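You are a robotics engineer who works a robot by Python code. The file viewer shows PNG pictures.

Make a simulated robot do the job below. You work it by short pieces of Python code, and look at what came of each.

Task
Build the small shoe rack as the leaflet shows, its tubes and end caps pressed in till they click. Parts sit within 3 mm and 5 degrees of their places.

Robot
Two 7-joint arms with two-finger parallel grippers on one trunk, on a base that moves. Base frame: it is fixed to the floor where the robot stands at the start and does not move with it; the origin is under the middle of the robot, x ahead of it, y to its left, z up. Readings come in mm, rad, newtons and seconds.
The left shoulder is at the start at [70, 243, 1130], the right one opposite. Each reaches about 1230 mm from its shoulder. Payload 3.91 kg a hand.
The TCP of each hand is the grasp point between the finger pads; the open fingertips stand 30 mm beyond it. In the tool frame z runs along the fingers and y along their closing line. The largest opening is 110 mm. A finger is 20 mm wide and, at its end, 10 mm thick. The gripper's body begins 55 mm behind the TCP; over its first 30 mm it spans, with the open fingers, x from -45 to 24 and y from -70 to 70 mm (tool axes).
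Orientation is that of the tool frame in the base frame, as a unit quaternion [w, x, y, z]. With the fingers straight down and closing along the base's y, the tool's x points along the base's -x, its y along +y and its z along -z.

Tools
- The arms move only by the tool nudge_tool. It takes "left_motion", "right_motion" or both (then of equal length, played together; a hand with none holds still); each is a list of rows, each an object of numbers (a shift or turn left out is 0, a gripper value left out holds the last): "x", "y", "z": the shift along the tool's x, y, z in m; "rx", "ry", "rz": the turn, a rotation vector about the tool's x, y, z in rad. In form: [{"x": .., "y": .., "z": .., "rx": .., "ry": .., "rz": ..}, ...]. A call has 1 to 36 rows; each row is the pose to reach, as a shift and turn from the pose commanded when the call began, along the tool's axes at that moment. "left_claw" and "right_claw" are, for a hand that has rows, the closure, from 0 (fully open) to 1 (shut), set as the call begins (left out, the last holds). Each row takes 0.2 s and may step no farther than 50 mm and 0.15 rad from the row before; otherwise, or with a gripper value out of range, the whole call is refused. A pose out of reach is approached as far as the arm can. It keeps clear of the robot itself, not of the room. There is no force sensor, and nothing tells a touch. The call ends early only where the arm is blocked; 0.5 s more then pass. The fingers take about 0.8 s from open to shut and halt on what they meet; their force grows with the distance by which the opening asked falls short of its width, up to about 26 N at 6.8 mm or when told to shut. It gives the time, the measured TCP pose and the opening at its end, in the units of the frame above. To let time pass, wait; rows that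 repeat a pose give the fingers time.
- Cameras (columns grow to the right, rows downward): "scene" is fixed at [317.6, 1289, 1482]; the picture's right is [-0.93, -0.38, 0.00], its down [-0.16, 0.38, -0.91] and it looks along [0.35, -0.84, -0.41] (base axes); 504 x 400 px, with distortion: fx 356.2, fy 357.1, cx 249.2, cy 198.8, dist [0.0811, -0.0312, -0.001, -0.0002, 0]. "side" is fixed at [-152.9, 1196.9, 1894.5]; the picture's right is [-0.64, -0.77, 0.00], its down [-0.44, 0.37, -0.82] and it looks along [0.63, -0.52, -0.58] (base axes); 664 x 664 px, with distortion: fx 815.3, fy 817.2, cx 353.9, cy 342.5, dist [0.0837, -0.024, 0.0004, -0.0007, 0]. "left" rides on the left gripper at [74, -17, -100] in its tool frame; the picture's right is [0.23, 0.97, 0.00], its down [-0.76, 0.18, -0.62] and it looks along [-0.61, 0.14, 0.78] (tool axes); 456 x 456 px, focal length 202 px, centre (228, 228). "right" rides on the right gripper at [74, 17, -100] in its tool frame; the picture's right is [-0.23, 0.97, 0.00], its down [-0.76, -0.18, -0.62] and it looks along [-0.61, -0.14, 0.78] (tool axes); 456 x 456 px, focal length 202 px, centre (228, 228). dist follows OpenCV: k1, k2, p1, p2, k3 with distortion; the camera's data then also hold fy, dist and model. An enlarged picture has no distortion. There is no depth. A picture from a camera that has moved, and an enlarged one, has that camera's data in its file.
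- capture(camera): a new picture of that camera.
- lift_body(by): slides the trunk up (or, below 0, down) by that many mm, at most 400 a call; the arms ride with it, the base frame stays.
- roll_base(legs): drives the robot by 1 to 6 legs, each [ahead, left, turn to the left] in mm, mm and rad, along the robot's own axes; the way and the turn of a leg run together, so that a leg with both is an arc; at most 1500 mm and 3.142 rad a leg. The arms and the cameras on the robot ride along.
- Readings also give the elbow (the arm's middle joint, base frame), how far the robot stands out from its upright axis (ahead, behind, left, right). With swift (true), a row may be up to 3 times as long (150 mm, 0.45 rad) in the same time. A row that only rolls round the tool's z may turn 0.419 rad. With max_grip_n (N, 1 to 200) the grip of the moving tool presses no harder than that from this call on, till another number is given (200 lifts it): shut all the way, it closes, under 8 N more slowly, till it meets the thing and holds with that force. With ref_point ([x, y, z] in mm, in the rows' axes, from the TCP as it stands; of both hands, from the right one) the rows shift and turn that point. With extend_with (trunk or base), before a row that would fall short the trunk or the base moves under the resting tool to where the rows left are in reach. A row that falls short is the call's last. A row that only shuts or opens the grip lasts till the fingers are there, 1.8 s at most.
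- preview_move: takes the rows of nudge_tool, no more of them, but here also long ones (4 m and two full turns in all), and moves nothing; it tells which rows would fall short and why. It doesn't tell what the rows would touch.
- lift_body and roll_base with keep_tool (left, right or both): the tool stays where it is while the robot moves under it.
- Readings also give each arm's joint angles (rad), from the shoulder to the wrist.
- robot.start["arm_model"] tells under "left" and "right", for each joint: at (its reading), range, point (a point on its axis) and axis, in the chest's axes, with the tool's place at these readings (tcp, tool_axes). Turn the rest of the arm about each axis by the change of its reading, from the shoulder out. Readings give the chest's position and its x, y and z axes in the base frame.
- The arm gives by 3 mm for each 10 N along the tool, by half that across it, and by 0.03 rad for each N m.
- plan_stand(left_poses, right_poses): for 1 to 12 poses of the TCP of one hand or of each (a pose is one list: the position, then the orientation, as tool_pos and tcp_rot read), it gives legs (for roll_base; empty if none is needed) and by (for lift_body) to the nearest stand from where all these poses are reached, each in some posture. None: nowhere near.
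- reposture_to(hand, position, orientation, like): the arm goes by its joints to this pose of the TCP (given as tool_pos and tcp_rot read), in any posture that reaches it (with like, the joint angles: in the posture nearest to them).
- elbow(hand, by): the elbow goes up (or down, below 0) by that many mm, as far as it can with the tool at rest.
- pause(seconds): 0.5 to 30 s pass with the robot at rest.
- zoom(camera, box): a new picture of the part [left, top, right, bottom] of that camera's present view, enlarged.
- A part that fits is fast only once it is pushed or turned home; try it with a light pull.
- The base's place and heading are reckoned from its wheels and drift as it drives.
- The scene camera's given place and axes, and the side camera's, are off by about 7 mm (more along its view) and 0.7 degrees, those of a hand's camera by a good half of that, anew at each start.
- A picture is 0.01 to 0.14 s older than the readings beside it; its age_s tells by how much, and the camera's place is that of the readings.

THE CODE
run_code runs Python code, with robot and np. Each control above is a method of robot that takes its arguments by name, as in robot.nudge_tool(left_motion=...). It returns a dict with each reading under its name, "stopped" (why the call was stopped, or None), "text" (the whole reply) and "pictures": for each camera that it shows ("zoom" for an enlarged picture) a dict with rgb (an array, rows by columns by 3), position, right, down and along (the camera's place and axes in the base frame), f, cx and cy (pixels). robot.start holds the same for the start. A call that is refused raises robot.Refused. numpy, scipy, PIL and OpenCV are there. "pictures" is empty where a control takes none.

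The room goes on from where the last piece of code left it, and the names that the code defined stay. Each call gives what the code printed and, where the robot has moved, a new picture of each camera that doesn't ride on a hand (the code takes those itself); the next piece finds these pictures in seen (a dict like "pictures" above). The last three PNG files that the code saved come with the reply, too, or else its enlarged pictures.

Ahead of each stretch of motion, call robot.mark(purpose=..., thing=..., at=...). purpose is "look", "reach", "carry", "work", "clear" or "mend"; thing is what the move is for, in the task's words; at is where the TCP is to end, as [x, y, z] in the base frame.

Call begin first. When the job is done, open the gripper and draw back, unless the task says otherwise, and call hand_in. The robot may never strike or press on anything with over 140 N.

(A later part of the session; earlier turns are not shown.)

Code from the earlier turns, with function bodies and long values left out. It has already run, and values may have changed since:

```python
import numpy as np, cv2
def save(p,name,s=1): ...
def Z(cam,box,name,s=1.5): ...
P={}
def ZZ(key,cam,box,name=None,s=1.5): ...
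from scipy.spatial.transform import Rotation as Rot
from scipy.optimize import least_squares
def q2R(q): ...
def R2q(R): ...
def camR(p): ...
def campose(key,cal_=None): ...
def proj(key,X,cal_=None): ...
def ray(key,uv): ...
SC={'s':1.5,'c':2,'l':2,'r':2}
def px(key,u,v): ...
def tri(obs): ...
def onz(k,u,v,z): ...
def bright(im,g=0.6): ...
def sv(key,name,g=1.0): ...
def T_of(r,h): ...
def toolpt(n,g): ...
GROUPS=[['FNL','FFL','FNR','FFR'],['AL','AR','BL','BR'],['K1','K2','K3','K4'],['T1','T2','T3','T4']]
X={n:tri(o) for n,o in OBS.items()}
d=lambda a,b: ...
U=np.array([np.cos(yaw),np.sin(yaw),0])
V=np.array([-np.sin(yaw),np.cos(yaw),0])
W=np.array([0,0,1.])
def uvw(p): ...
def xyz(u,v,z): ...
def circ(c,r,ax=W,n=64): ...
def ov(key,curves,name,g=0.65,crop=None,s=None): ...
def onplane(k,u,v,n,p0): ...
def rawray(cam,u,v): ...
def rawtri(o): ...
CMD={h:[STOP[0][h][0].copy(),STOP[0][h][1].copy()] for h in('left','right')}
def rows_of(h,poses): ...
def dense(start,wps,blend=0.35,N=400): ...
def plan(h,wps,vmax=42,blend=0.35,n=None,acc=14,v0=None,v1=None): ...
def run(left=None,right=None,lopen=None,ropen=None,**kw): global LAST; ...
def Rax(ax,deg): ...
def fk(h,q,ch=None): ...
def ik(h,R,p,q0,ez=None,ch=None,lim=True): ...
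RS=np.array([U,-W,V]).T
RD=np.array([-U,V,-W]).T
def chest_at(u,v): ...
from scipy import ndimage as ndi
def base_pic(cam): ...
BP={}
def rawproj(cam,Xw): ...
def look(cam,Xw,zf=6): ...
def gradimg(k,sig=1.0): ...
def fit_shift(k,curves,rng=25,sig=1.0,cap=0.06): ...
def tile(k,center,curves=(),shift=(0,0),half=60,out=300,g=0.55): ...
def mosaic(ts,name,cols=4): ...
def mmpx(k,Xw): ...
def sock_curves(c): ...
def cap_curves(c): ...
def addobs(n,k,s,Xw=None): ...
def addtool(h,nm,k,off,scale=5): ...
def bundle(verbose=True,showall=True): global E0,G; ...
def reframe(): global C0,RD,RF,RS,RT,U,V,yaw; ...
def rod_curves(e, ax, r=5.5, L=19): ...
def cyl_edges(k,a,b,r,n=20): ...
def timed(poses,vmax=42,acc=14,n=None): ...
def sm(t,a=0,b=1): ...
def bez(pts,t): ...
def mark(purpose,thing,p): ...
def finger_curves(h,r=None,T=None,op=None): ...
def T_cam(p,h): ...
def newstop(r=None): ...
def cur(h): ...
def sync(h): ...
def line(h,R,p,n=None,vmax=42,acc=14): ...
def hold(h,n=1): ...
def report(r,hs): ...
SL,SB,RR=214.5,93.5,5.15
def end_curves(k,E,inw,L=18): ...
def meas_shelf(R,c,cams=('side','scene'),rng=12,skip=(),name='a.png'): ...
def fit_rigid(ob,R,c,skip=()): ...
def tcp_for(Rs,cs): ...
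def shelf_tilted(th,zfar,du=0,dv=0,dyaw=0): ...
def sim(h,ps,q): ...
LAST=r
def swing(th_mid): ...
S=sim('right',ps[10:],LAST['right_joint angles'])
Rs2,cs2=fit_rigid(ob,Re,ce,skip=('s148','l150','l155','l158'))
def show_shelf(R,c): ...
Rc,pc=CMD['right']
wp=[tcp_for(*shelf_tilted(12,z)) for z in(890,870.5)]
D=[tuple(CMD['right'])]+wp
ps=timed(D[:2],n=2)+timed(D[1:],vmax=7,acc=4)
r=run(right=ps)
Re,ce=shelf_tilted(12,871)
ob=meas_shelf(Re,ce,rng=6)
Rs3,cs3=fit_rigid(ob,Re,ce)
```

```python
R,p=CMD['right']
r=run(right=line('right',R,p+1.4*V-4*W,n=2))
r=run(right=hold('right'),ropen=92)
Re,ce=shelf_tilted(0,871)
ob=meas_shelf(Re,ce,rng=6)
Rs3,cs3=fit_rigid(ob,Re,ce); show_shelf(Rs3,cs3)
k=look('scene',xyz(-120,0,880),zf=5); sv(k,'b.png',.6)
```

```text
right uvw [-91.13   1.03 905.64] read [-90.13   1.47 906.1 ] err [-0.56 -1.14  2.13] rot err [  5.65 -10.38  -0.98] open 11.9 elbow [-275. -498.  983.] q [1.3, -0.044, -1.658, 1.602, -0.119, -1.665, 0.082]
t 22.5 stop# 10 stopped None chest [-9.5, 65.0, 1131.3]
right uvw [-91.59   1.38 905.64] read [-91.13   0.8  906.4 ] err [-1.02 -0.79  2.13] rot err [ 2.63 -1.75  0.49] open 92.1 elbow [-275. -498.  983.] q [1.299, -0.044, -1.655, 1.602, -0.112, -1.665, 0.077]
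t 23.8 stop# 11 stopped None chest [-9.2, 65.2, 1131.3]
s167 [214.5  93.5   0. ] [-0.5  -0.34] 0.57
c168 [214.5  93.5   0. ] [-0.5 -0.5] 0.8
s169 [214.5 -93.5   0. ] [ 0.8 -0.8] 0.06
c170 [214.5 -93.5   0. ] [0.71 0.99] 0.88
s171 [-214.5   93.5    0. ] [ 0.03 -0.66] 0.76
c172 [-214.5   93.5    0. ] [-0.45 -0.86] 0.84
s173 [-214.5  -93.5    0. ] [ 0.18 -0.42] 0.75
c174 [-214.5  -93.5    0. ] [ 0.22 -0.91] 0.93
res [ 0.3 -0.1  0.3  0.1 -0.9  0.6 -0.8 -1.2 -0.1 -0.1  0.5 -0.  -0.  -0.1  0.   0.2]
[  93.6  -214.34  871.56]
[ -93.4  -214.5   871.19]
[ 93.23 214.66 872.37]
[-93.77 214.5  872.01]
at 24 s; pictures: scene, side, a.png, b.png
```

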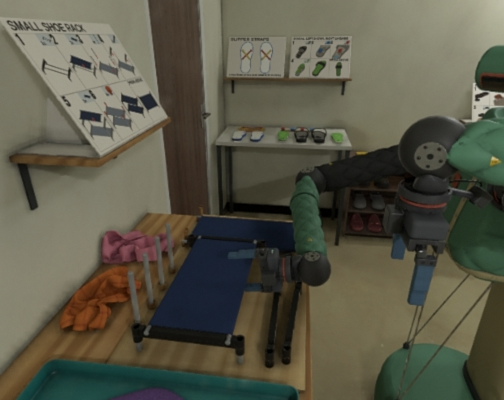

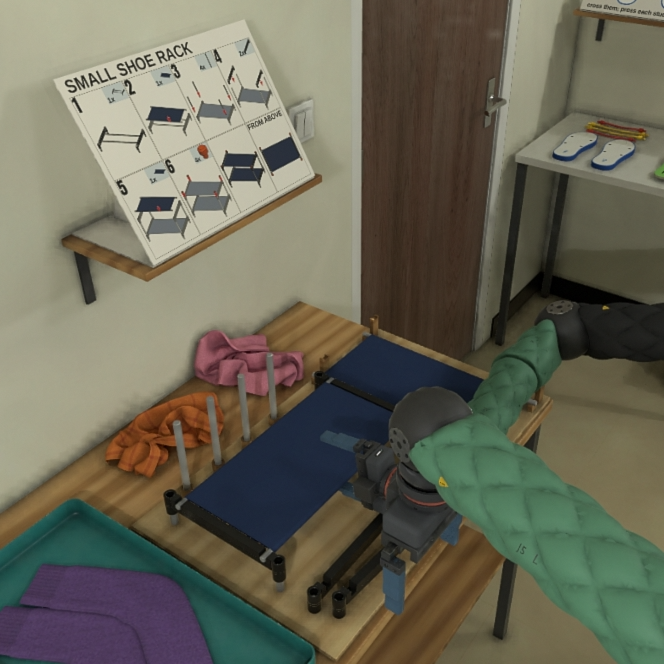

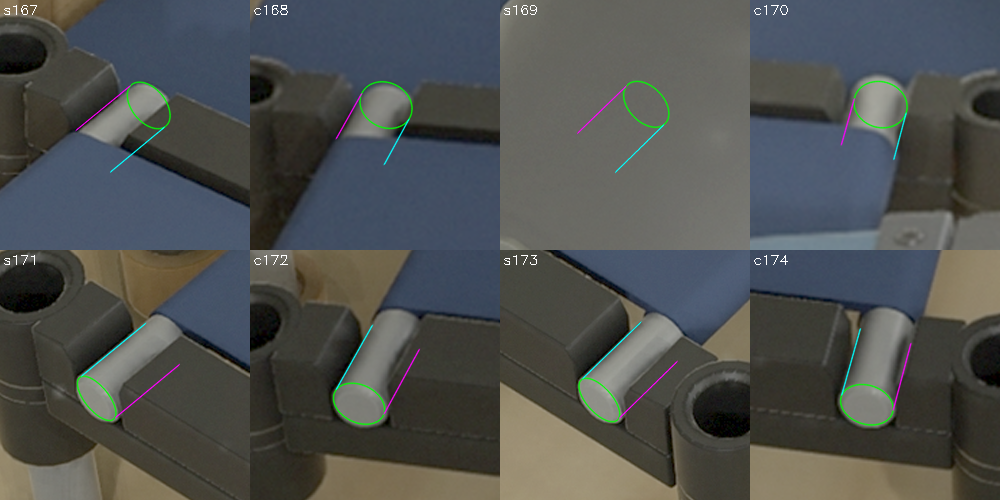

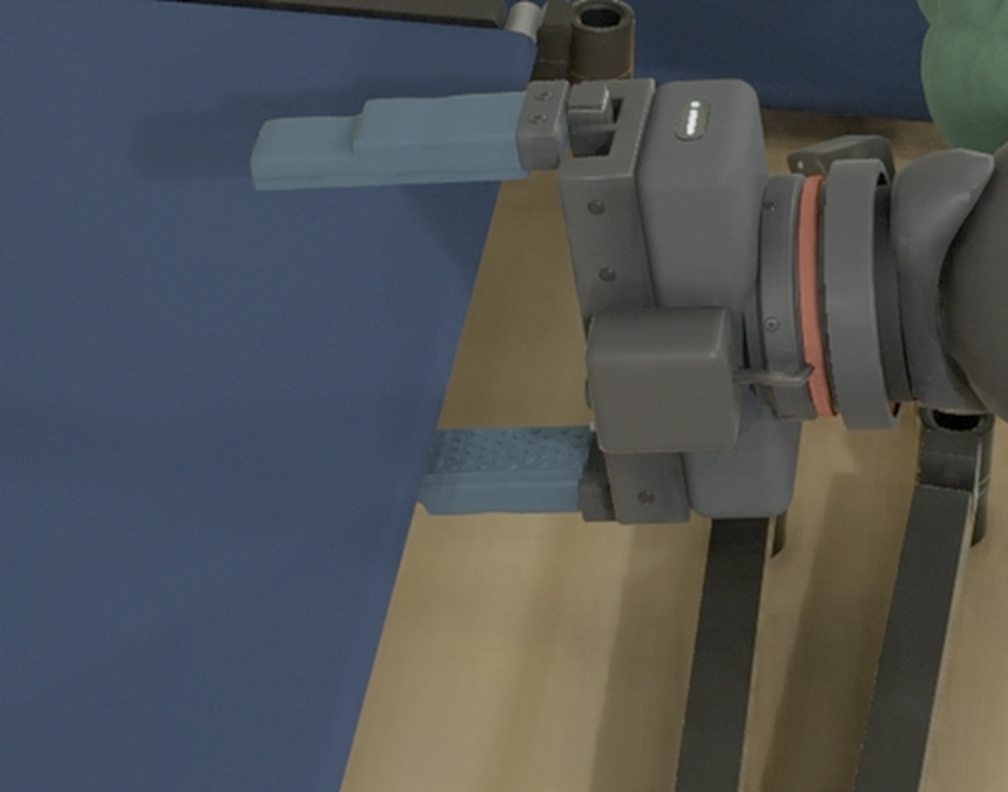

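```python
ZB=809.8
RT=Rax(V,-12)@RD
def interpR(R0,R1,t): return Rot.from_rotvec(Rot.from_matrix(R1@R0.T).as_rotvec()*t).as_matrix()@R0
R0,p0=CMD['right']
out=p0-R0[:,2]*48
RP=Rax(W,0.27)@Rax(U,-11)@RS; park=xyz(-41.3,-545,862)
D=[(R0,p0+(out-p0)*t) for t in np.linspace(0,1,10)[:-1]]
for t in np.linspace(0,1,100):
    ps_=-90*(1-sm(t,.05,.85))
    R=Rax(W,ps_)@Rax(U,-(11+4*np.sin(np.pi*t)))@RS
    R=interpR(R0,R,sm(t,0,.15)) if t<.15 else R
    D.append((R,bez([out,out-R0[:,2]*30+60*W,xyz(-170,-250,1020),xyz(-50,-600,1000),xyz(-41.3,-570,900),park],t)))
D[-1]=(RP,park)
psR=timed(D,vmax=44,acc=12); n=len(psR); print(n)
S=sim('right',psR,LAST['right_joint angles'])
for (R,p),o in list(zip(psR,S))[::2]: print(uvw(p),o[0],o[2])
sync('left'); R0,p0=CMD['left']
g1=X['T1']-25*W
D=[(interpR(R0,RT,sm(t,0,.8)),bez([p0,xyz(-50,200,1110),g1-RT[:,2]*140,g1-RT[:,2]*70,g1],t)) for t in np.linspace(0,1,100)]
psL=timed(D,vmax=44,acc=10,n=n)
S=sim('left',psL,LAST['left_joint angles'])
for (R,p),o in list(zip(psL,S))[::3]+[(psL[-1],S[-1])]: print(uvw(p),o[0],o[2],round(o[1],1))
print(robot.preview_move(right_motion=rows_of('right',psR),left_motion=rows_of('left',psL))['text'])
```

```text
20
[-97.15   2.25 904.6 ] [ 1.29 -0.05 -1.66  1.59 -0.11 -1.66  0.07] [-273.9  -494.21  978.52]
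[-140.56    1.85  917.28] [ 1.29 -0.06 -1.66  1.67 -0.11 -1.75  0.06] [-274.   -492.83  978.78]
[-151.82  -65.73  959.74] [ 1.33  0.11 -1.6   1.89 -0.01 -1.68  0.  ] [-264.15 -580.52 1000.31]
[-146.48 -150.02  976.86] [ 1.37  0.34 -1.59  2.07  0.04 -1.43 -0.05] [-278.4  -704.28 1023.13]
[-134.7  -235.18  984.  ] [ 1.4   0.58 -1.6   2.16  0.1  -1.06 -0.12] [-325.14 -827.73 1049.94]
[-118.6  -319.94  983.71] [ 1.47  0.81 -1.66  2.15  0.18 -0.59 -0.22] [-391.69 -925.59 1084.76]
[ -98.87 -403.52  975.62] [ 1.65  0.94 -1.88  2.04  0.25 -0.07 -0.3 ] [-443.47 -977.19 1145.66]
[ -75.54 -484.18  956.23] [ 1.76  0.97 -2.06  1.85  0.14  0.45 -0.27] [-461.29 -989.46 1173.39]
[ -49.73 -549.02  912.52] [ 1.69  0.94 -2.07  1.6   0.09  0.89 -0.34] [-443.34 -976.76 1152.44]
[ -41.39 -548.42  867.72] [ 1.6   0.9  -2.05  1.53  0.13  0.93 -0.42] [-429.02 -965.   1122.48]
[-404.    266.44 1148.53] [ 0.55  2.04 -0.38  2.16  2.02 -1.52  0.36] [-882.5   412.43 1345.83] 0.0
[-336.22  253.34 1141.09] [ 0.25  1.98 -0.11  2.07  2.   -1.51  0.41] [-807.94  421.04 1345.06] 0.0
[-216.03  228.43 1127.08] [-0.23  2.13  0.2   1.88  2.07 -1.34  0.37] [-688.63  378.53 1406.62] 0.0
[ -95.29  201.17 1109.78] [-0.54  2.29  0.37  1.66  2.16 -1.22  0.32] [-574.74  323.47 1425.48] 0.0
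[  23.24  172.21 1083.13] [-0.78  2.43  0.48  1.41  2.22 -1.14  0.26] [-472.96  265.48 1405.66] 0.0
[ 125.37  146.64 1022.3 ] [-1.    2.54  0.56  1.17  2.25 -1.03  0.22] [-388.68  212.48 1350.9 ] 0.0
[150.48 142.98 958.36] [-1.12  2.57  0.6   1.09  2.24 -0.99  0.2 ] [-359.29  201.16 1305.44] 0.0
[151.57 142.98 953.24] [-1.13  2.57  0.61  1.09  2.23 -0.99  0.2 ] [-357.72  201.04 1301.74] 0.0
every row is in reach
at 24 s; pictures: scene, side
```

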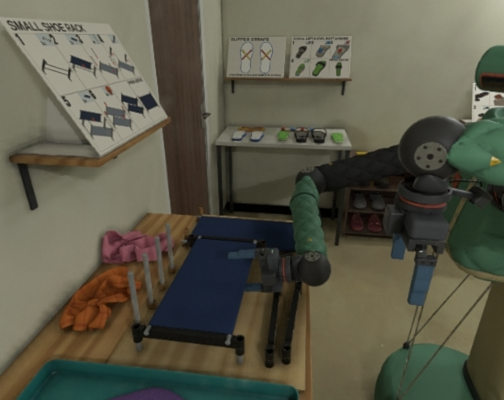

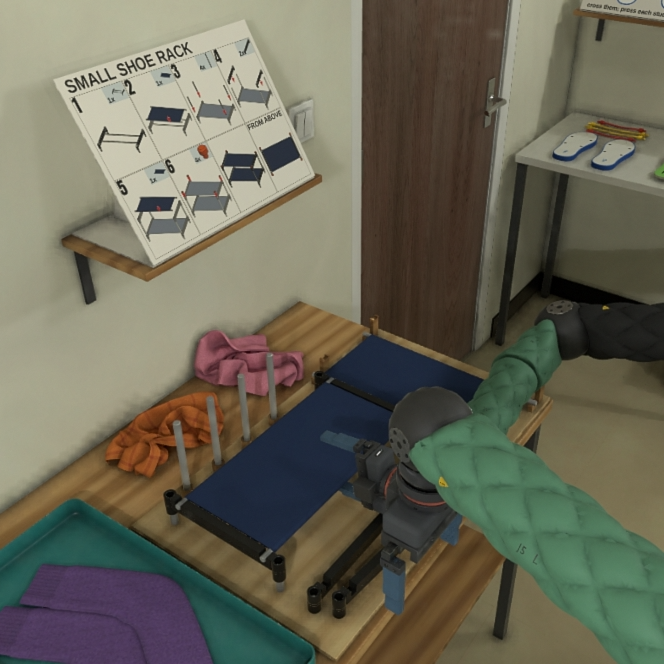

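```python
R0,p0=CMD['right']; park=xyz(-41.3,-575,905)
D=[(R0,p0+(out-p0)*t) for t in np.linspace(0,1,10)[:-1]]
for t in np.linspace(0,1,100):
    R=Rax(W,-90*(1-sm(t,.0,.95))+0.27*t)@Rax(U,-(11+1*np.sin(np.pi*t)))@RS
    R=interpR(R0,R,sm(t,0,.15)) if t<.15 else R
    D.append((R,bez([out,out-R0[:,2]*30+70*W,xyz(-170,-220,1020),xyz(-60,-560,990),park],t)))
psR=timed(D,vmax=44,acc=10); print(len(psR))
S=sim('right',psR,LAST['right_joint angles'])
for (R,p),o in list(zip(psR,S))[::2]+[(psR[-1],S[-1])]: print(uvw(p),o[0],o[2])
mark('clear','shelf panel (step 2)',park)
r=run(right=psR)
CH=(np.array(LAST['chest axes']).T,np.array(LAST['chest position']))
pre=g1-RT[:,2]*100
q0=np.array(LAST['left_joint angles'])
for ez in(1200,1270):
    q1,e,pts=ik('left',RT,pre,np.array([1.9,.75,-2.2,1.2,1.85,-1.1,.3]),ez); print(q1,e,uvw(pts[3]))
    for t in np.linspace(0,1,7):
        R,p,pts=fk('left',q0+(q1-q0)*t); print('  ',uvw(p),R[:,2],uvw(pts[3]),uvw(pts[5]))
```

```text
21
[-95.85   2.23 904.38] [ 1.29 -0.05 -1.66  1.58 -0.11 -1.66  0.07] [-273.87 -494.23  978.59]
[-133.3     2.66  910.58] [ 1.29 -0.06 -1.66  1.66 -0.11 -1.74  0.07] [-274.72 -492.42  976.5 ]
[-152.3   -38.01  956.94] [ 1.34  0.07 -1.62  1.85 -0.04 -1.64  0.01] [-263.33 -560.99 1002.16]
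[-150.84 -118.54  979.63] [ 1.39  0.31 -1.62  2.05  0.01 -1.32 -0.04] [-273.7  -692.96 1031.59]
[-141.15 -201.44  988.53] [ 1.43  0.56 -1.64  2.13  0.05 -0.9  -0.1 ] [-317.46 -817.12 1061.16]
[-126.76 -284.15  989.77] [ 1.5   0.77 -1.69  2.12  0.1  -0.44 -0.16] [-376.51 -909.37 1094.41]
[-108.84 -366.03  984.75] [ 1.6   0.9  -1.82  2.02  0.11  0.02 -0.19] [-424.96 -961.37 1131.75]
[ -87.84 -446.44  972.87] [ 1.65  0.96 -1.9   1.88  0.05  0.44 -0.19] [-452.98 -984.99 1144.01]
[ -64.16 -522.45  950.84] [ 1.63  0.98 -1.92  1.7   0.01  0.79 -0.23] [-460.13 -990.77 1136.7 ]
[ -46.62 -566.72  921.91] [ 1.59  0.97 -1.92  1.57  0.01  0.95 -0.28] [-456.29 -987.82 1122.94]
[ -41.3 -575.   905. ] [ 1.56  0.96 -1.92  1.54  0.01  0.97 -0.3 ] [-453.29 -985.25 1114.54]
[ -41.3 -575.   905. ] [ 1.56  0.96 -1.92  1.54  0.01  0.97 -0.3 ] [-453.29 -985.25 1114.54]
right uvw [ -43.36 -576.16  903.75] read [ -44.05 -574.86  905.3 ] err [-2.06 -1.16 -1.25] rot err [ 0.26  2.94 -1.2 ] open 92.1 elbow [-456. -989. 1126.] q [1.595, 0.972, -1.96, 1.562, 0.038, 0.962, -0.321]
t 29.0 stop# 12 stopped None chest [-8.1, 59.6, 1129.3]
[ 1.75  0.79 -1.68  1.13  1.61 -1.44  0.35] 0.0007333012754807361 [-389.65  276.54 1200.03]
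   [-418.14  261.68 1154.88] [ 0.  0. -1.] [-899.24  402.17 1354.05] [-419.11  261.2  1344.9 ]
   [-353.23  321.35 1104.57] [ 0.14 -0.13 -0.98] [-862.09  445.08 1245.66] [-372.34  352.55 1291.04]
   [-266.84  341.65 1042.45] [ 0.21 -0.23 -0.95] [-786.15  461.29 1158.53] [-294.36  394.36 1222.93]
   [-163.77  320.4   991.11] [ 0.22 -0.28 -0.93] [-683.89  450.58 1106.6 ] [-191.95  382.42 1168.51]
   [-56.03 268.51 968.49] [ 0.21 -0.26 -0.94] [-572.08  414.27 1097.36] [ -82.15  325.42 1147.9 ]
   [ 44.79 203.96 985.75] [ 0.19 -0.15 -0.97] [-468.67  355.03 1130.86] [  16.79  239.89 1170.23]
   [ 130.78  142.98 1051.05] [ 0.2   0.05 -0.98] [-389.65  276.54 1200.03] [  91.25  142.92 1236.92]
[ 1.95  0.74 -2.07  1.13  1.86 -1.28  0.32] 0.00025939714038957493 [-394.05  260.7  1270.01]
   [-418.14  261.68 1154.88] [ 0.  0. -1.] [-899.24  402.17 1354.05] [-419.11  261.2  1344.9 ]
   [-354.21  315.17 1086.71] [ 0.14 -0.2  -0.97] [-862.59  446.57 1238.25] [-371.07  358.21 1271.03]
   [-263.79  319.46 1009.9 ] [ 0.21 -0.34 -0.92] [-780.18  461.56 1150.  ] [-285.86  391.25 1184.46]
   [-157.54  280.1   951.76] [ 0.2  -0.4  -0.89] [-669.6   447.48 1106.75] [-176.5   363.14 1121.63]
   [-50.92 220.36 930.51] [ 0.17 -0.36 -0.92] [-553.76  406.64 1116.04] [ -65.99  295.16 1104.54]
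   [ 46.85 168.69 958.39] [ 0.16 -0.21 -0.96] [-455.71  342.83 1174.62] [  27.06  215.04 1141.61]
   [ 130.78  142.98 1051.05] [ 0.2   0.05 -0.98] [-394.05  260.7  1270.01] [  91.25  142.92 1236.92]
at 29 s; pictures: scene, side
```

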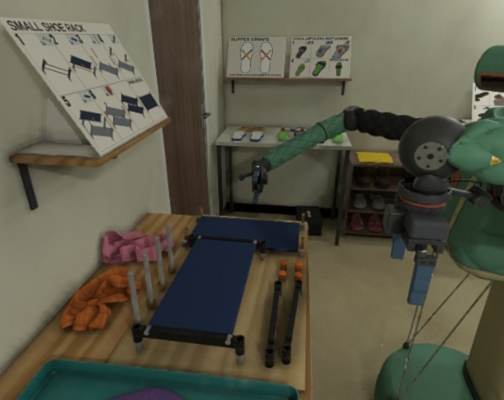

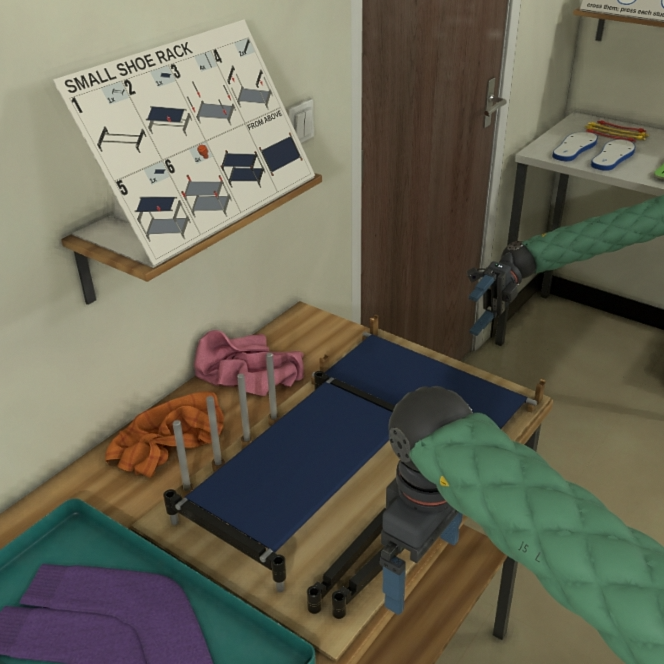

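```python
for tgt in[xyz(110,143,1100),xyz(100,143,1130)]:
  for ez in(1100,1150,1200):
    q1,e,pts=ik('left',RT,tgt,np.array([1.7,.75,-1.6,1.2,1.6,-1.4,.3]),ez)
    zs=[uvw(fk('left',q0+(q1-q0)*t)[1]) for t in np.linspace(0,1,21)]
    print(uvw(tgt),ez,q1,round(e,2),'lowest',min(zs,key=lambda a:a[2]),'wrist',uvw(pts[5]))
```

```text
[ 110.  143. 1100.] 1100 [ 1.45  0.75 -1.01  1.19  1.22 -1.77  0.33] 0.0 lowest [ -50.18  298.62 1053.67] wrist [  70.47  142.94 1285.87]
[ 110.  143. 1100.] 1150 [ 1.59  0.8  -1.28  1.19  1.39 -1.66  0.36] 0.0 lowest [ -82.01  302.18 1032.54] wrist [  70.47  142.94 1285.87]
[ 110.  143. 1100.] 1200 [ 1.74  0.82 -1.56  1.19  1.56 -1.54  0.37] 0.0 lowest [ -80.16  282.21 1009.61] wrist [  70.47  142.94 1285.87]
[ 100.  143. 1130.] 1100 [ 1.44  0.74 -0.93  1.2   1.18 -1.84  0.32] 0.0 lowest [ -85.79  317.24 1076.37] wrist [  60.47  142.94 1315.87]
[ 100.  143. 1130.] 1150 [ 1.58  0.8  -1.21  1.2   1.36 -1.72  0.36] 0.0 lowest [ -87.51  304.78 1054.68] wrist [  60.47  142.94 1315.87]
[ 100.  143. 1130.] 1200 [ 1.74  0.82 -1.49  1.2   1.53 -1.61  0.38] 0.0 lowest [-117.01  302.84 1032.26] wrist [  60.47  142.94 1315.87]
at 29 s; pictures: none, as the robot has not moved
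```

```python
tgt=xyz(118,143,1095)
mark('reach','tube 1',g1)
for ez in(1150,1100):
    q1,e,pts=ik('left',RT,tgt,np.array([1.7,.75,-1.6,1.2,1.6,-1.4,.3]),ez)
    try:
        r=robot.reposture_to(hand='left',position=[float(a) for a in tgt],orientation=R2q(RT),like=[float(a) for a in q1]); break
    except robot.Refused as ex: print(ex)
LAST=r; CMD['left']=[RT.copy(),tgt.copy()]; report(r,['left'])
save(BP['left'][1],'a.png',2)
ts=[];NEW=[]
for cam,ns in(('left',['FFL']),('side',GROUPS[0]),('scene',GROUPS[0])):
    for n in ns:
        k=look(cam,X[n]); cv=sock_curves(X[n]); s,v=fit_shift(k,cv,rng=10); print(n,k,round(v,2),s*mmpx(k,X[n])); NEW.append((n,k,s))
        ts.append(tile(k,X[n],cv,s,half=22/mmpx(k,X[n]),out=250))
for n in('T1','T2','T3'):
    k=look('left',X[n]); cv=[circ(X[n],5.3),circ(X[n]-W,6.3)]; s,v=fit_shift(k,cv,rng=20); print(n,k,round(v,2),s*mmpx(k,X[n])); NEW.append((n,k,s))
    ts.append(tile(k,X[n],cv,s,half=16/mmpx(k,X[n]),out=250))
mosaic(ts,'b.png')
```

```text
left uvw [ 118.51  143.05 1095.94] read [ 117.34  143.4  1094.5 ] err [0.51 0.05 0.94] rot err [-2.01  0.02  1.9 ] open 109.9 elbow [-394.  295. 1158.] q [1.637, 0.813, -1.347, 1.206, 1.435, -1.635, 0.377]
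t 35.2 stop# 13 stopped None chest [-2.8, 59.7, 1125.1]
FFL l176 0.83 [0.32 0.71]
FNL s177 0.8 [-0.41  0.88]
FFL s178 0.81 [-0.64  0.08]
FNR s179 0.86 [0.19 0.28]
FFR s180 0.84 [0.1 0.2]
FNL c181 0.79 [0.33 0.44]
FFL c182 0.8 [-0.95  0.57]
FNR c183 0.44 [-0.05  0.81]
FFR c184 0.88 [-0.06  0.28]
T1 l185 0.71 [0.85 1.14]
T2 l186 0.69 [0.47 1.28]
T3 l187 0.57 [-0.34  1.11]
at 35 s; pictures: scene, side, a.png, b.png
```

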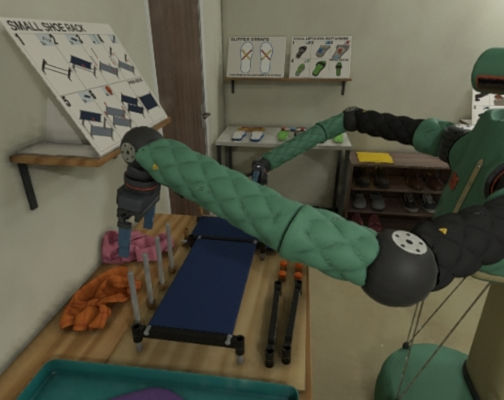

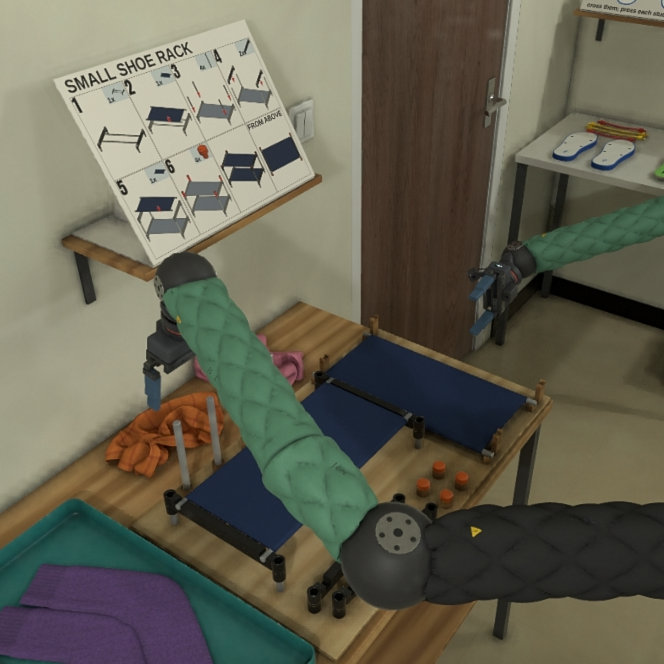

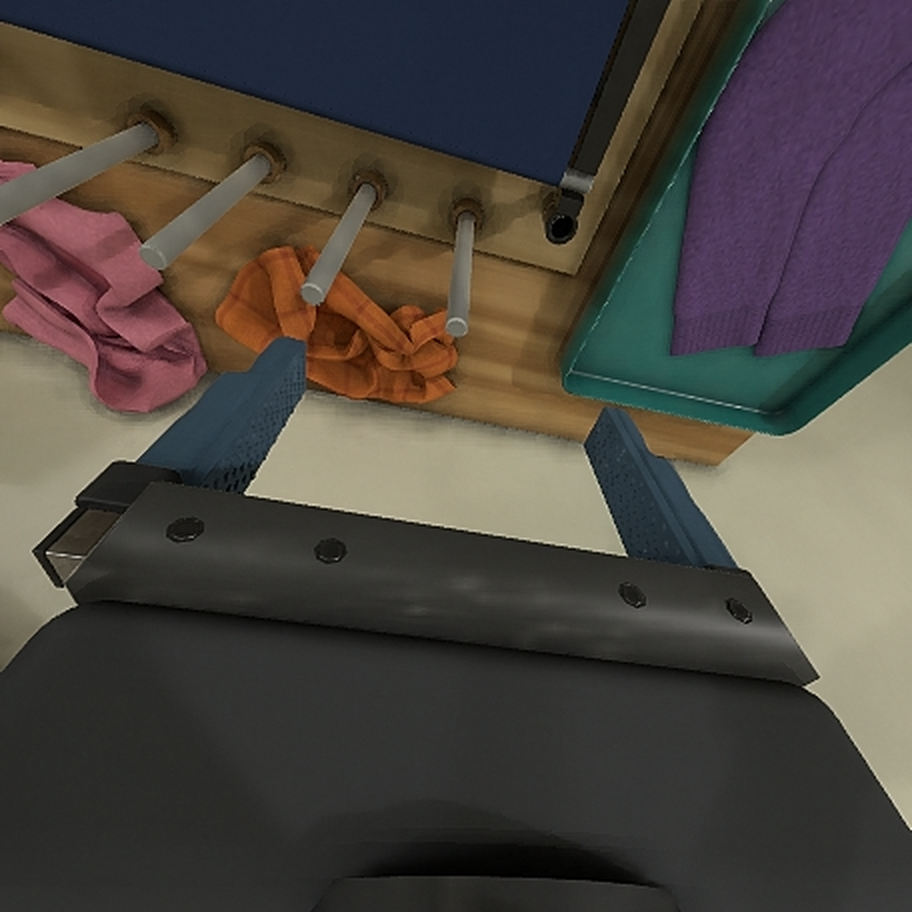

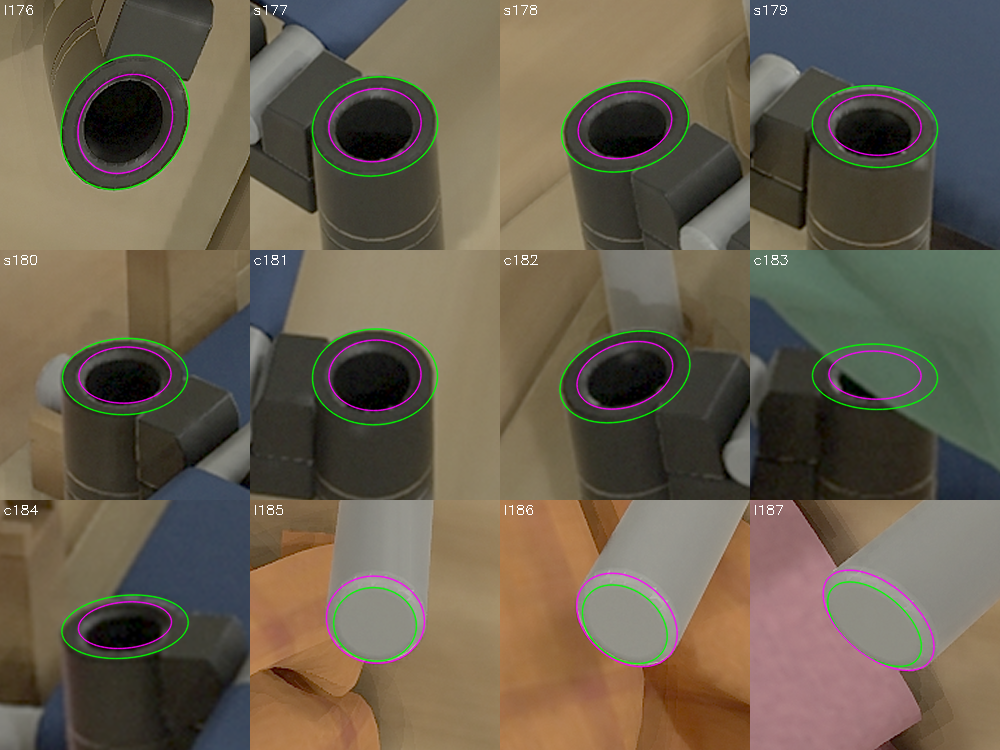

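```python
for n,k,s in NEW:
    if n[0]=='T': addobs(n,k,s)
def path(h,pts,R1=None,vmax=44,acc=12,n=None,rot=(0,.8)):
    R0,p0=CMD[h]; R1=R0 if R1 is None else R1
    return timed([(interpR(R0,R1,sm(t,*rot)),bez([p0]+list(pts),t)) for t in np.linspace(0,1,120)],vmax,acc,n)
g1=X['T1']-25*W+0.5*V+0.5*U
mark('reach','tube 1',g1)
r=run(left=path('left',[g1-RT[:,2]*60,g1],RT,vmax=35,acc=9),lopen=36)
TR=6.3
def line_pts(k,a,b,r,rng=25,n=14,sig=1.0,guess=True):
    """find a cylinder's two outline edges near the predicted axis a..b; returns edge points (px) for both sides"""
    gx,gy=gradimg(k,sig); es=[proj(k,e)-.5 for e in cyl_edges(k,a,b,r,n)]
    d=es[0][-1]-es[0][0]; d/=np.linalg.norm(d); nr=np.array([-d[1],d[0]]); off=np.arange(-rng,rng+.01,.25); Ms=[]
    for e in es:
        Q=e[:,None,:]+off[None,:,None]*nr; co=[Q[...,1],Q[...,0]]
        Ms.append(np.sqrt(sum((ndi.map_coordinates(gx[...,c],co,order=1)*nr[0]+ndi.map_coordinates(gy[...,c],co,order=1)*nr[1])**2 for c in range(3))/3))
    Mt=[np.tanh(M/0.05) for M in Ms]; tt=np.linspace(0,1,n); best=(-1,)
    idx=np.arange(len(off))
    for sl in np.arange(-rng*2,rng*2+1,2):
        J=np.clip(np.round(idx[None,:]+sl*(tt[:,None]-.5)*2).astype(int),0,len(off)-1)
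        sc=sum(np.take_along_axis(M,J,1).mean(0) for M in Mt); j=sc.argmax()
        if sc[j]>best[0]: best=(sc[j],J[:,j])
    out=[]
    for e,M in zip(es,Ms):
        pts=[]
        for i in range(n):
            lo,hi=max(best[1][i]-10,0),min(best[1][i]+11,len(off)); j=lo+M[i,lo:hi].argmax()
            if M[i,j]>0.012 and lo<j<hi-1: pts.append(e[i]+off[j]*nr+.5)
        out.append(np.array(pts).reshape(-1,2))
    return out,best[0]/2
def cyl_res(k,pts,a,d,r):
    R,t=campose(k); p=P[k]; D=np.c_[(pts[:,0]-p['cx'])/p['f'],(pts[:,1]-p['cy'])/p['f'],np.ones(len(pts))]@R.T
    nn=np.cross(D,d); nn/=np.linalg.norm(nn,axis=1)[:,None]; return np.abs(nn@(a-t))-r
def drawpts(im,k,center,half,pts,out):
    c=proj(k,center); s=out/(2*half)
    for p in pts: cv2.circle(im,tuple(np.round((p-c)*s+out/2-.5).astype(int).tolist()),1,(255,0,0),-1)
    return im
k=look('left',g1,zf=3); ov(k,cyl_edges(k,X['T1'],X['T1']-150*W,TR)+finger_curves('left',T=cur('left')),'a.png')
```

```text
left uvw [153.1  143.54 954.27] read [151.67 144.92 953.3 ] err [1.03 0.06 1.03] rot err [-1.7   4.    0.92] open 35.3 elbow [-378.  277. 1103.] q [1.494, 0.775, -1.375, 1.126, 1.388, -1.47, 0.342]
t 37.1 stop# 14 stopped None chest [-3.0, 60.4, 1126.9]
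at 37 s; pictures: scene, side, a.png
```

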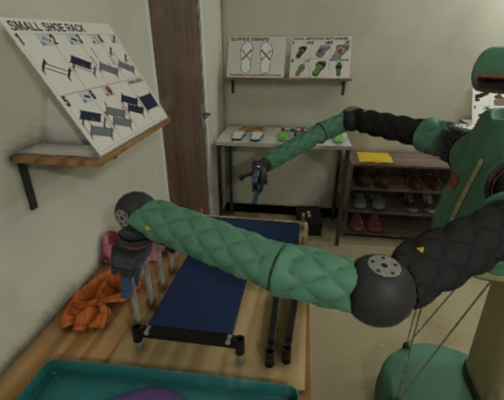

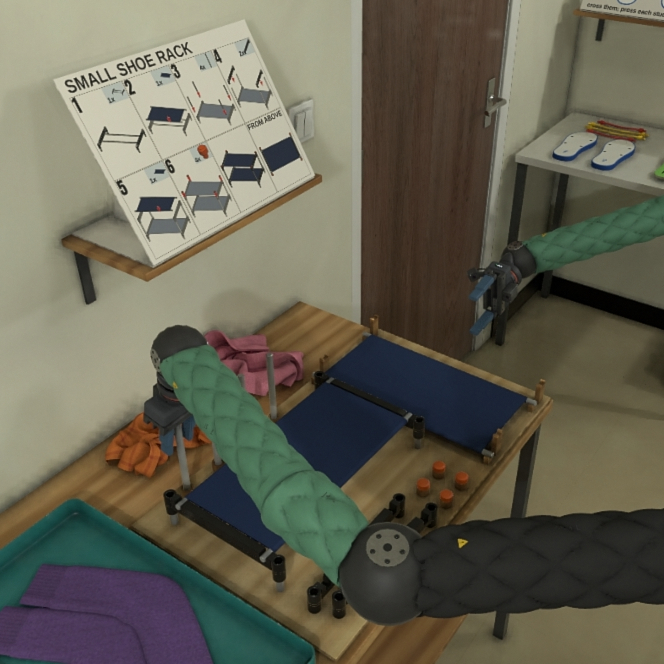

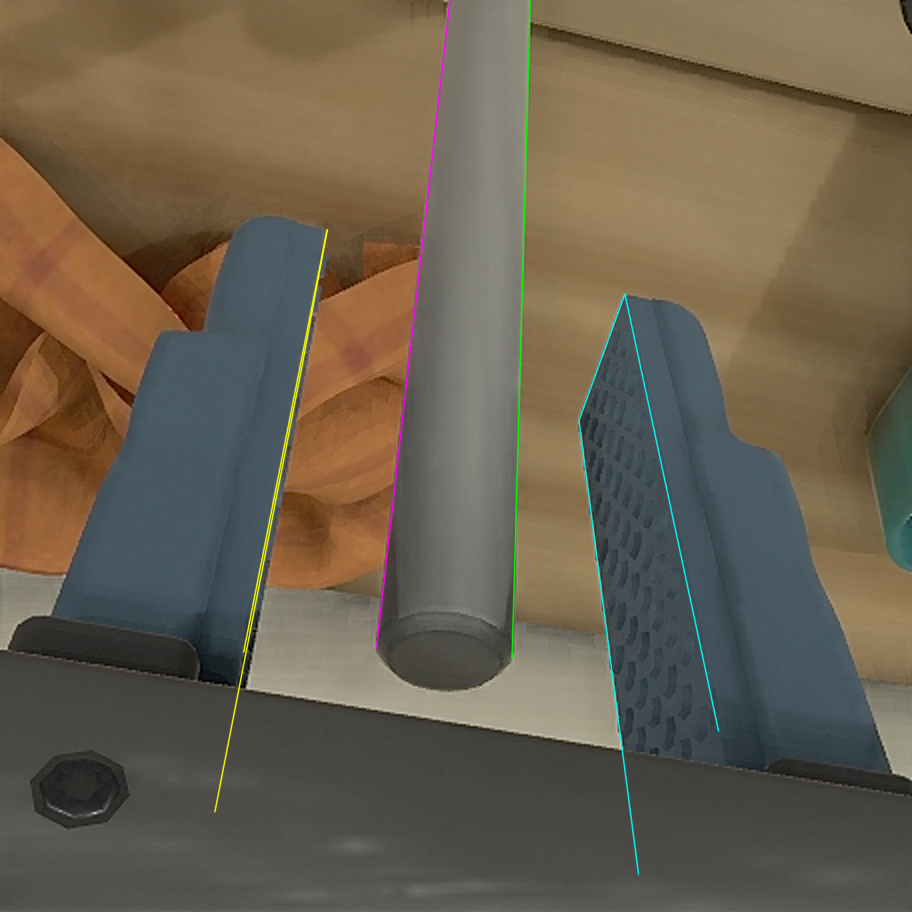

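```python
r=run(left=hold('left'),lopen=0)
def carry_tube(src,dst,zc=915,hover=6):
    R,p=CMD['left']; bot=X[src].copy(); bot[2]=ZB; off=p-bot
    end=X[dst]+hover*W
    up=bot+30*W
    D=[(R,bot+(up-bot)*t+off) for t in np.linspace(0,1,10)[:-1]]
    a=bot.copy();a[2]=zc+15; b=end.copy();b[2]=zc+15
    D+=[(R,bez([up,a-25*W,a,b,end],t)+off) for t in np.linspace(0,1,100)]
    return D,off
D,off=carry_tube('T1','FFL')
print([uvw(p-off).round() for R,p in D[::10]])
mark('carry','tube 1',D[-1][1])
r=run(left=timed(D,vmax=30,acc=8))
def meas_tube(bot,top,cams=('side','scene','left'),span=(8,100),rng=20):
    d=(top-bot)/np.linalg.norm(top-bot); ob=[];ts=[]
    for cam in cams:
        mid=bot+d*np.mean(span); k=look(cam,mid-d*10,zf=5 if cam!='left' else 3)
        es,v=line_pts(k,bot+d*span[0],bot+d*span[1],TR,rng=rng); ob.append((k,np.vstack(es),v)); print(k,len(es[0]),len(es[1]),round(v,2))
        half=75/mmpx(k,mid)*(0.7 if cam=='left' else 1); im=tile(k,mid-d*10,half=half,out=500); ts.append(drawpts(im,k,mid-d*10,half,np.vstack(es),500))
    return ob,ts
def fit_tube(ob,bot,top,skip=()):
    def f(x):
        a=bot+x[0]*U+x[1]*V; b=top+x[2]*U+x[3]*V; d=(b-a)/np.linalg.norm(b-a)
        return np.concatenate([cyl_res(k,pts,a,d,TR+x[4]) for k,pts,v in ob if k not in skip]+[x[:4]*0.01,[x[4]*3]])
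    s=least_squares(f,np.zeros(5),loss='soft_l1',f_scale=0.2); x=s.x; print('rms',np.sqrt(np.mean(s.fun**2)).round(2),'r',TR+x[4])
    return bot+x[0]*U+x[1]*V,top+x[2]*U+x[3]*V
bot=CMD['left'][1]-off; top=bot+168.4*W
ob,ts=meas_tube(bot,top); mosaic(ts,'a.png',3)
b_,t_=fit_tube(ob,bot,top); print(uvw(b_),uvw(t_))
```

```text
left uvw [153.44 144.76 955.12] read [152.01 145.04 954.7 ] err [1.36 1.28 1.89] rot err [-0.5   4.71  0.76] open 12.2 elbow [-378.  277. 1103.] q [1.494, 0.775, -1.375, 1.124, 1.389, -1.471, 0.34]
t 37.9 stop# 15 stopped None chest [-3.0, 60.5, 1126.9]
[array([152., 143., 810.]), array([152., 143., 842.]), array([151., 143., 866.]), array([151., 145., 885.]), array([149., 149., 899.]), array([145., 155., 910.]), array([141., 164., 916.]), array([135., 174., 918.]), array([130., 185., 916.]), array([124., 195., 910.]), array([121., 203., 899.])]
left uvw [ 120.18  206.48 1030.72] read [ 119.69  206.04 1029.3 ] err [0.17 1.07 1.28] rot err [-0.97  4.63  0.88] open 12.2 elbow [-414.  311. 1134.] q [1.562, 0.862, -1.349, 1.164, 1.419, -1.559, 0.286]
t 40.5 stop# 16 stopped None chest [-3.3, 60.9, 1127.0]
s189 14 14 0.93
c190 14 13 0.97
l191 13 14 0.89
rms 0.35 r 6.465163412970912
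[118.41 206.09 886.01] [ 118.27  206.37 1054.41]
at 40 s; pictures: scene, side, a.png
```

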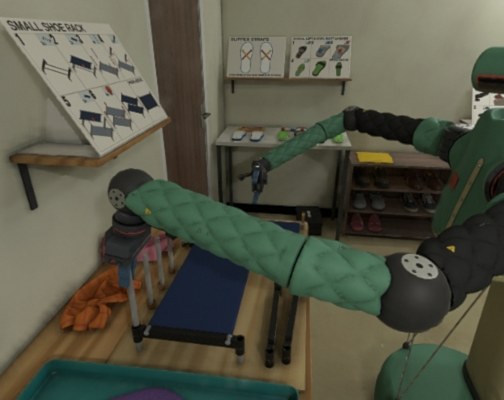

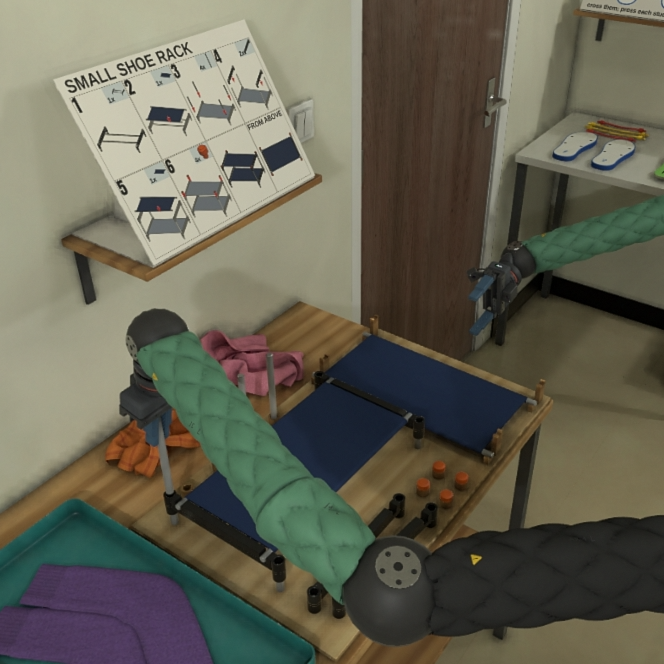

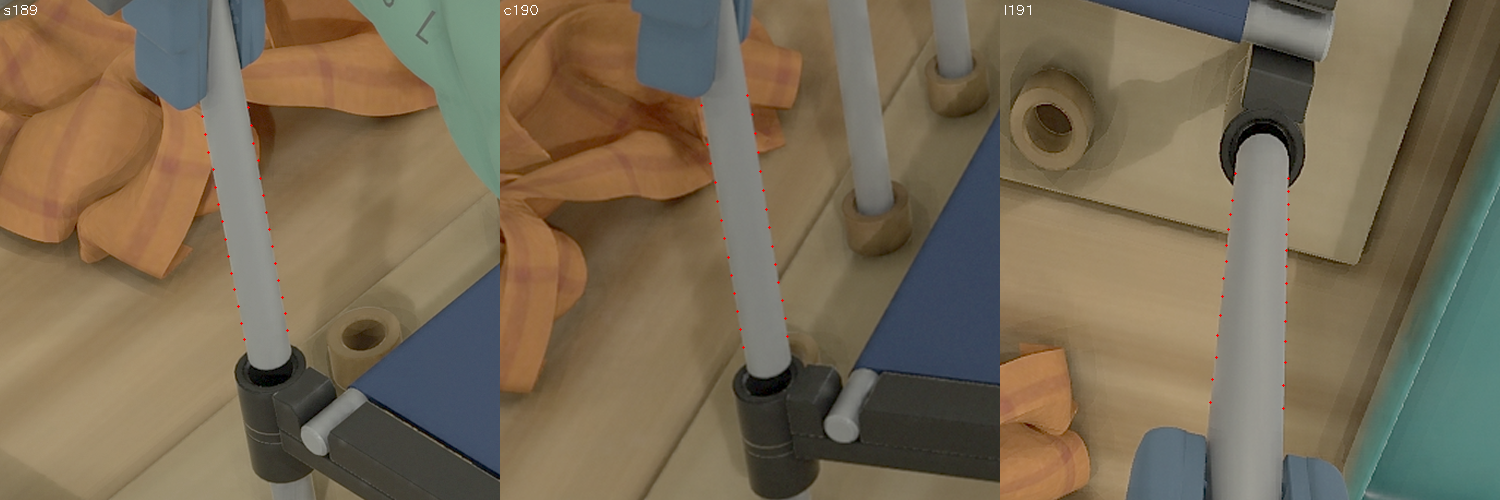

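```python
TR=6.45
def rel_tube(ob,bot,top,S,skip=(),rng=14,name='b.png'):
    A=[];e=[];et=[];ts=[]
    for k,pts,v in ob:
        if k in skip: continue
        R,t=campose(k); d=(top-bot)/np.linalg.norm(top-bot); n=np.cross(d,bot-t); n/=np.linalg.norm(n)
        def f(x):
            a=bot+x[0]*n;b=top+x[1]*n; return np.r_[cyl_res(k,pts,a,(b-a)/np.linalg.norm(b-a),TR+x[2]),x[2]*1.0]
        x=least_squares(f,np.zeros(3),loss='soft_l1',f_scale=.15).x
        cv=[circ(S-.3*W,11)]+cyl_edges(k,S-3*W,S-16*W,11)[:2 if k[0]!='l' else 0]
        s,val=fit_shift(k,cv,rng=rng); Sk=onz(k,*((proj(k,S)+s)*SC[k[0]]),S[2])
        A.append([n@U,n@V]); e.append(n@(Sk-bot)-x[0]); et.append(n@(Sk-top)-x[1]); print(k,'n',np.array(A[-1]),'need',round(e[-1],2),'top',round(et[-1],2),'sock',uvw(Sk),round(val,2))
        ts.append(tile(k,S,cv,s,half=22/mmpx(k,S),out=330))
    mosaic(ts,name); A=np.array(A)
    d=np.linalg.lstsq(A,np.array(e),rcond=None)[0]; dt=np.linalg.lstsq(A,np.array(et),rcond=None)[0]
    print('shift bottom',d,'res',A@d-e,'shift top',dt); return d,dt
d,dt=rel_tube(ob,bot,top,X['FFL'])
```

```text
s189 n [0.6 0.8] need 0.6 top 0.38 sock [120.13 204.96 880.01] 0.66
c190 n [0.86 0.52] need 0.82 top 0.49 sock [120.08 205.26 880.01] 0.59
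l191 n [-0.17  0.99] need 0.08 top -0.16 sock [119.75 206.55 880.01] 0.69
shift bottom [0.79 0.21] res [ 0.04 -0.03 -0.02] shift top [ 0.63 -0.04]
at 40 s; pictures: b.png
```

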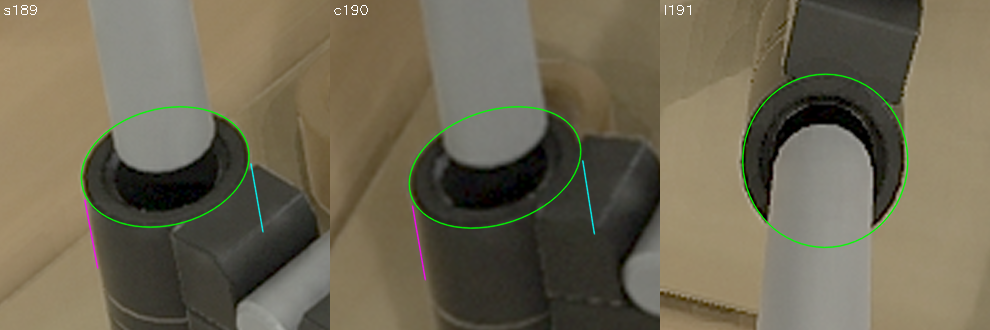

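```python
def tube_top_in_hand(name=None):
    R,t=cur('left'); guess=t+R@TOPG; k=look('left',guess,zf=6); ax=R@TAX
    cv=[circ(guess,5.4,ax)]
    s,v=fit_shift(k,cv,rng=60); o,dr=ray(k,proj(k,guess)+s)
    A=np.c_[ax,-dr]; x=np.linalg.lstsq(A,o-guess,rcond=None)[0]
    return x[0],v,tile(k,guess,cv,s,half=12/mmpx(k,guess),out=250)
Rr,tt=cur('left'); TOPG=Rr.T@(t_-tt); TAX=Rr.T@W; print(TOPG)
s0=tube_top_in_hand(); print('top along axis',s0[:2])
R,p=CMD['left']; p_hover=p+d[0]*U+d[1]*V
mark('work','tube 1 (press into its socket)',p_hover-24*W)
ps=[(R,p_hover-2*W)]+timed([(R,p_hover-2*W),(R,p_hover-28*W)],vmax=5,acc=3)
r=run(left=ps)
s1=tube_top_in_hand(); print('top along axis',s1[:2])
k=look('side',X['FFL']); k2=look('scene',X['FFL'])
mosaic([s0[2],s1[2]]+[tile(kk,X['FFL'],[circ(X['FFL']-.3*W,11)],half=30/mmpx(kk,X['FFL']),out=250) for kk in(k,k2)],'a.png')
```

```text
[ -2.95  -0.13 -23.58]
top along axis (np.float64(1.0722346168198784), np.float64(0.6152122905733294))
left uvw [ 120.67  205.96 1006.63] read [ 119.86  206.31 1005.6 ] err [-0.14  0.34  5.18] rot err [-0.27  3.62  2.47] open 12.2 elbow [-415.  312. 1119.] q [1.531, 0.866, -1.346, 1.168, 1.407, -1.532, 0.29]
t 42.1 stop# 17 stopped None chest [-4.4, 58.9, 1127.3]
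top along axis (np.float64(1.072234616819839), np.float64(0.6368205904686975))
at 42 s; pictures: scene, side, a.png
```

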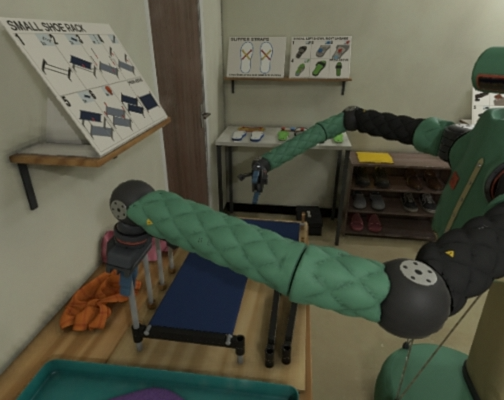

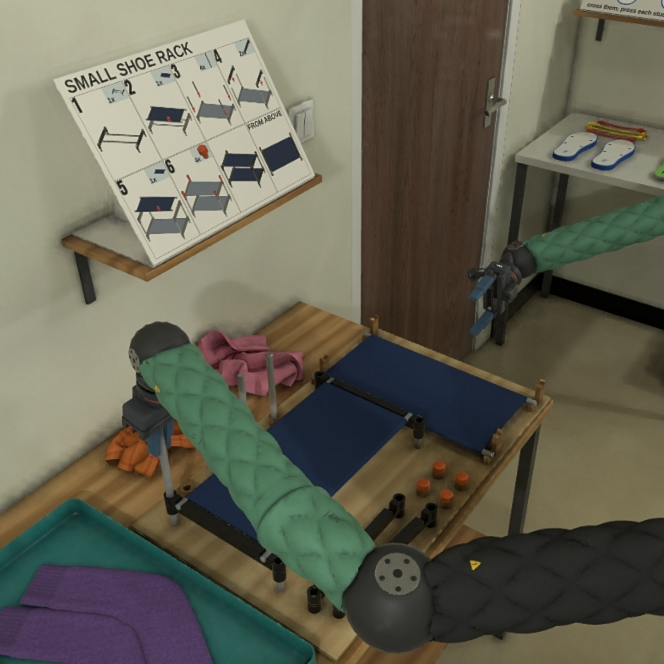

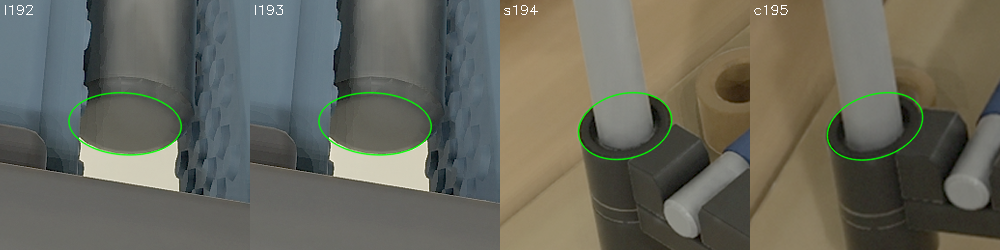

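```python
def patch_shift(k0,k1,Xw,half=40,rng=30):
    """image shift (px) of the patch round Xw from picture k0 to k1 of the same fixed camera"""
    a=cv2.cvtColor(bright(P[k0]['rgb']),cv2.COLOR_RGB2GRAY).astype(np.float32); b=cv2.cvtColor(bright(P[k1]['rgb']),cv2.COLOR_RGB2GRAY).astype(np.float32)
    c0=proj(k0,Xw);c1=proj(k1,Xw)
    A=cv2.getRectSubPix(a,(2*half,2*half),tuple(c0)); B=cv2.getRectSubPix(b,(2*(half+rng),2*(half+rng)),tuple(c1))
    M=cv2.matchTemplate(B,A,cv2.TM_CCOEFF_NORMED); j,i=np.unravel_index(M.argmax(),M.shape)
    if not(0<i<M.shape[1]-1 and 0<j<M.shape[0]-1): return np.array([np.nan,np.nan]),0
    f=lambda l,m,r:(l-r)/(2*(l-2*m+r))
    return np.array([i+f(*M[j,i-1:i+2])-rng,j+f(*M[j-1:j+2,i])-rng]),M.max()
def dz_of(k0,k1,Xw,half=30):
    s,v=patch_shift(k0,k1,Xw,half); e=proj(k0,Xw+W)-proj(k0,Xw); n=np.array([-e[1],e[0]])/np.linalg.norm(e)
    return round(float(s@e/(e@e)),2),round(float(s@n*mmpx(k0,Xw)),2),round(float(v),2)
def snap(Xs,cams=('side','scene')): return [(look(c,Y),Y) for Y in Xs for c in cams]
def cmp(a,b,half=30):
    for (k0,Y),(k1,_) in zip(a,b): print('  ',k0[0],uvw(Y).round(),'dz, lateral, match',dz_of(k0,k1,Y,half if k0[0]=='s' else int(half*.7)))
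Rr,tt=cur('left'); FP=tt+Rr@[0,22,-48]
A=snap([FP,X['FFL']-20*W])
r=run(left=line('left',R,p_hover-33*W,n=3))
B=snap([FP,X['FFL']-20*W]); cmp(A,B)
print(tube_top_in_hand()[:2])
```

```text
left uvw [ 120.73  205.88 1006.63] read [ 119.83  206.21 1005.6 ] err [-0.07  0.26 10.18] rot err [0.22 3.72 2.5 ] open 12.2 elbow [-409.  310. 1121.] q [1.529, 0.862, -1.344, 1.162, 1.407, -1.532, 0.286]
t 42.9 stop# 18 stopped None chest [-5.7, 58.1, 1128.0]
   s [ 111.  228. 1054.] dz, lateral, match (-0.08, 0.07, 0.99)
   c [ 111.  228. 1054.] dz, lateral, match (0.0, 0.31, 0.99)
   s [120. 205. 860.] dz, lateral, match (-0.01, 0.01, 0.99)
   c [120. 205. 860.] dz, lateral, match (-0.0, -0.02, 0.96)
(np.float64(1.0995691704199975), np.float64(0.6338131295581293))
at 43 s; pictures: scene, side, 228_zoom.png, 229_zoom.png, 230_zoom.png
```

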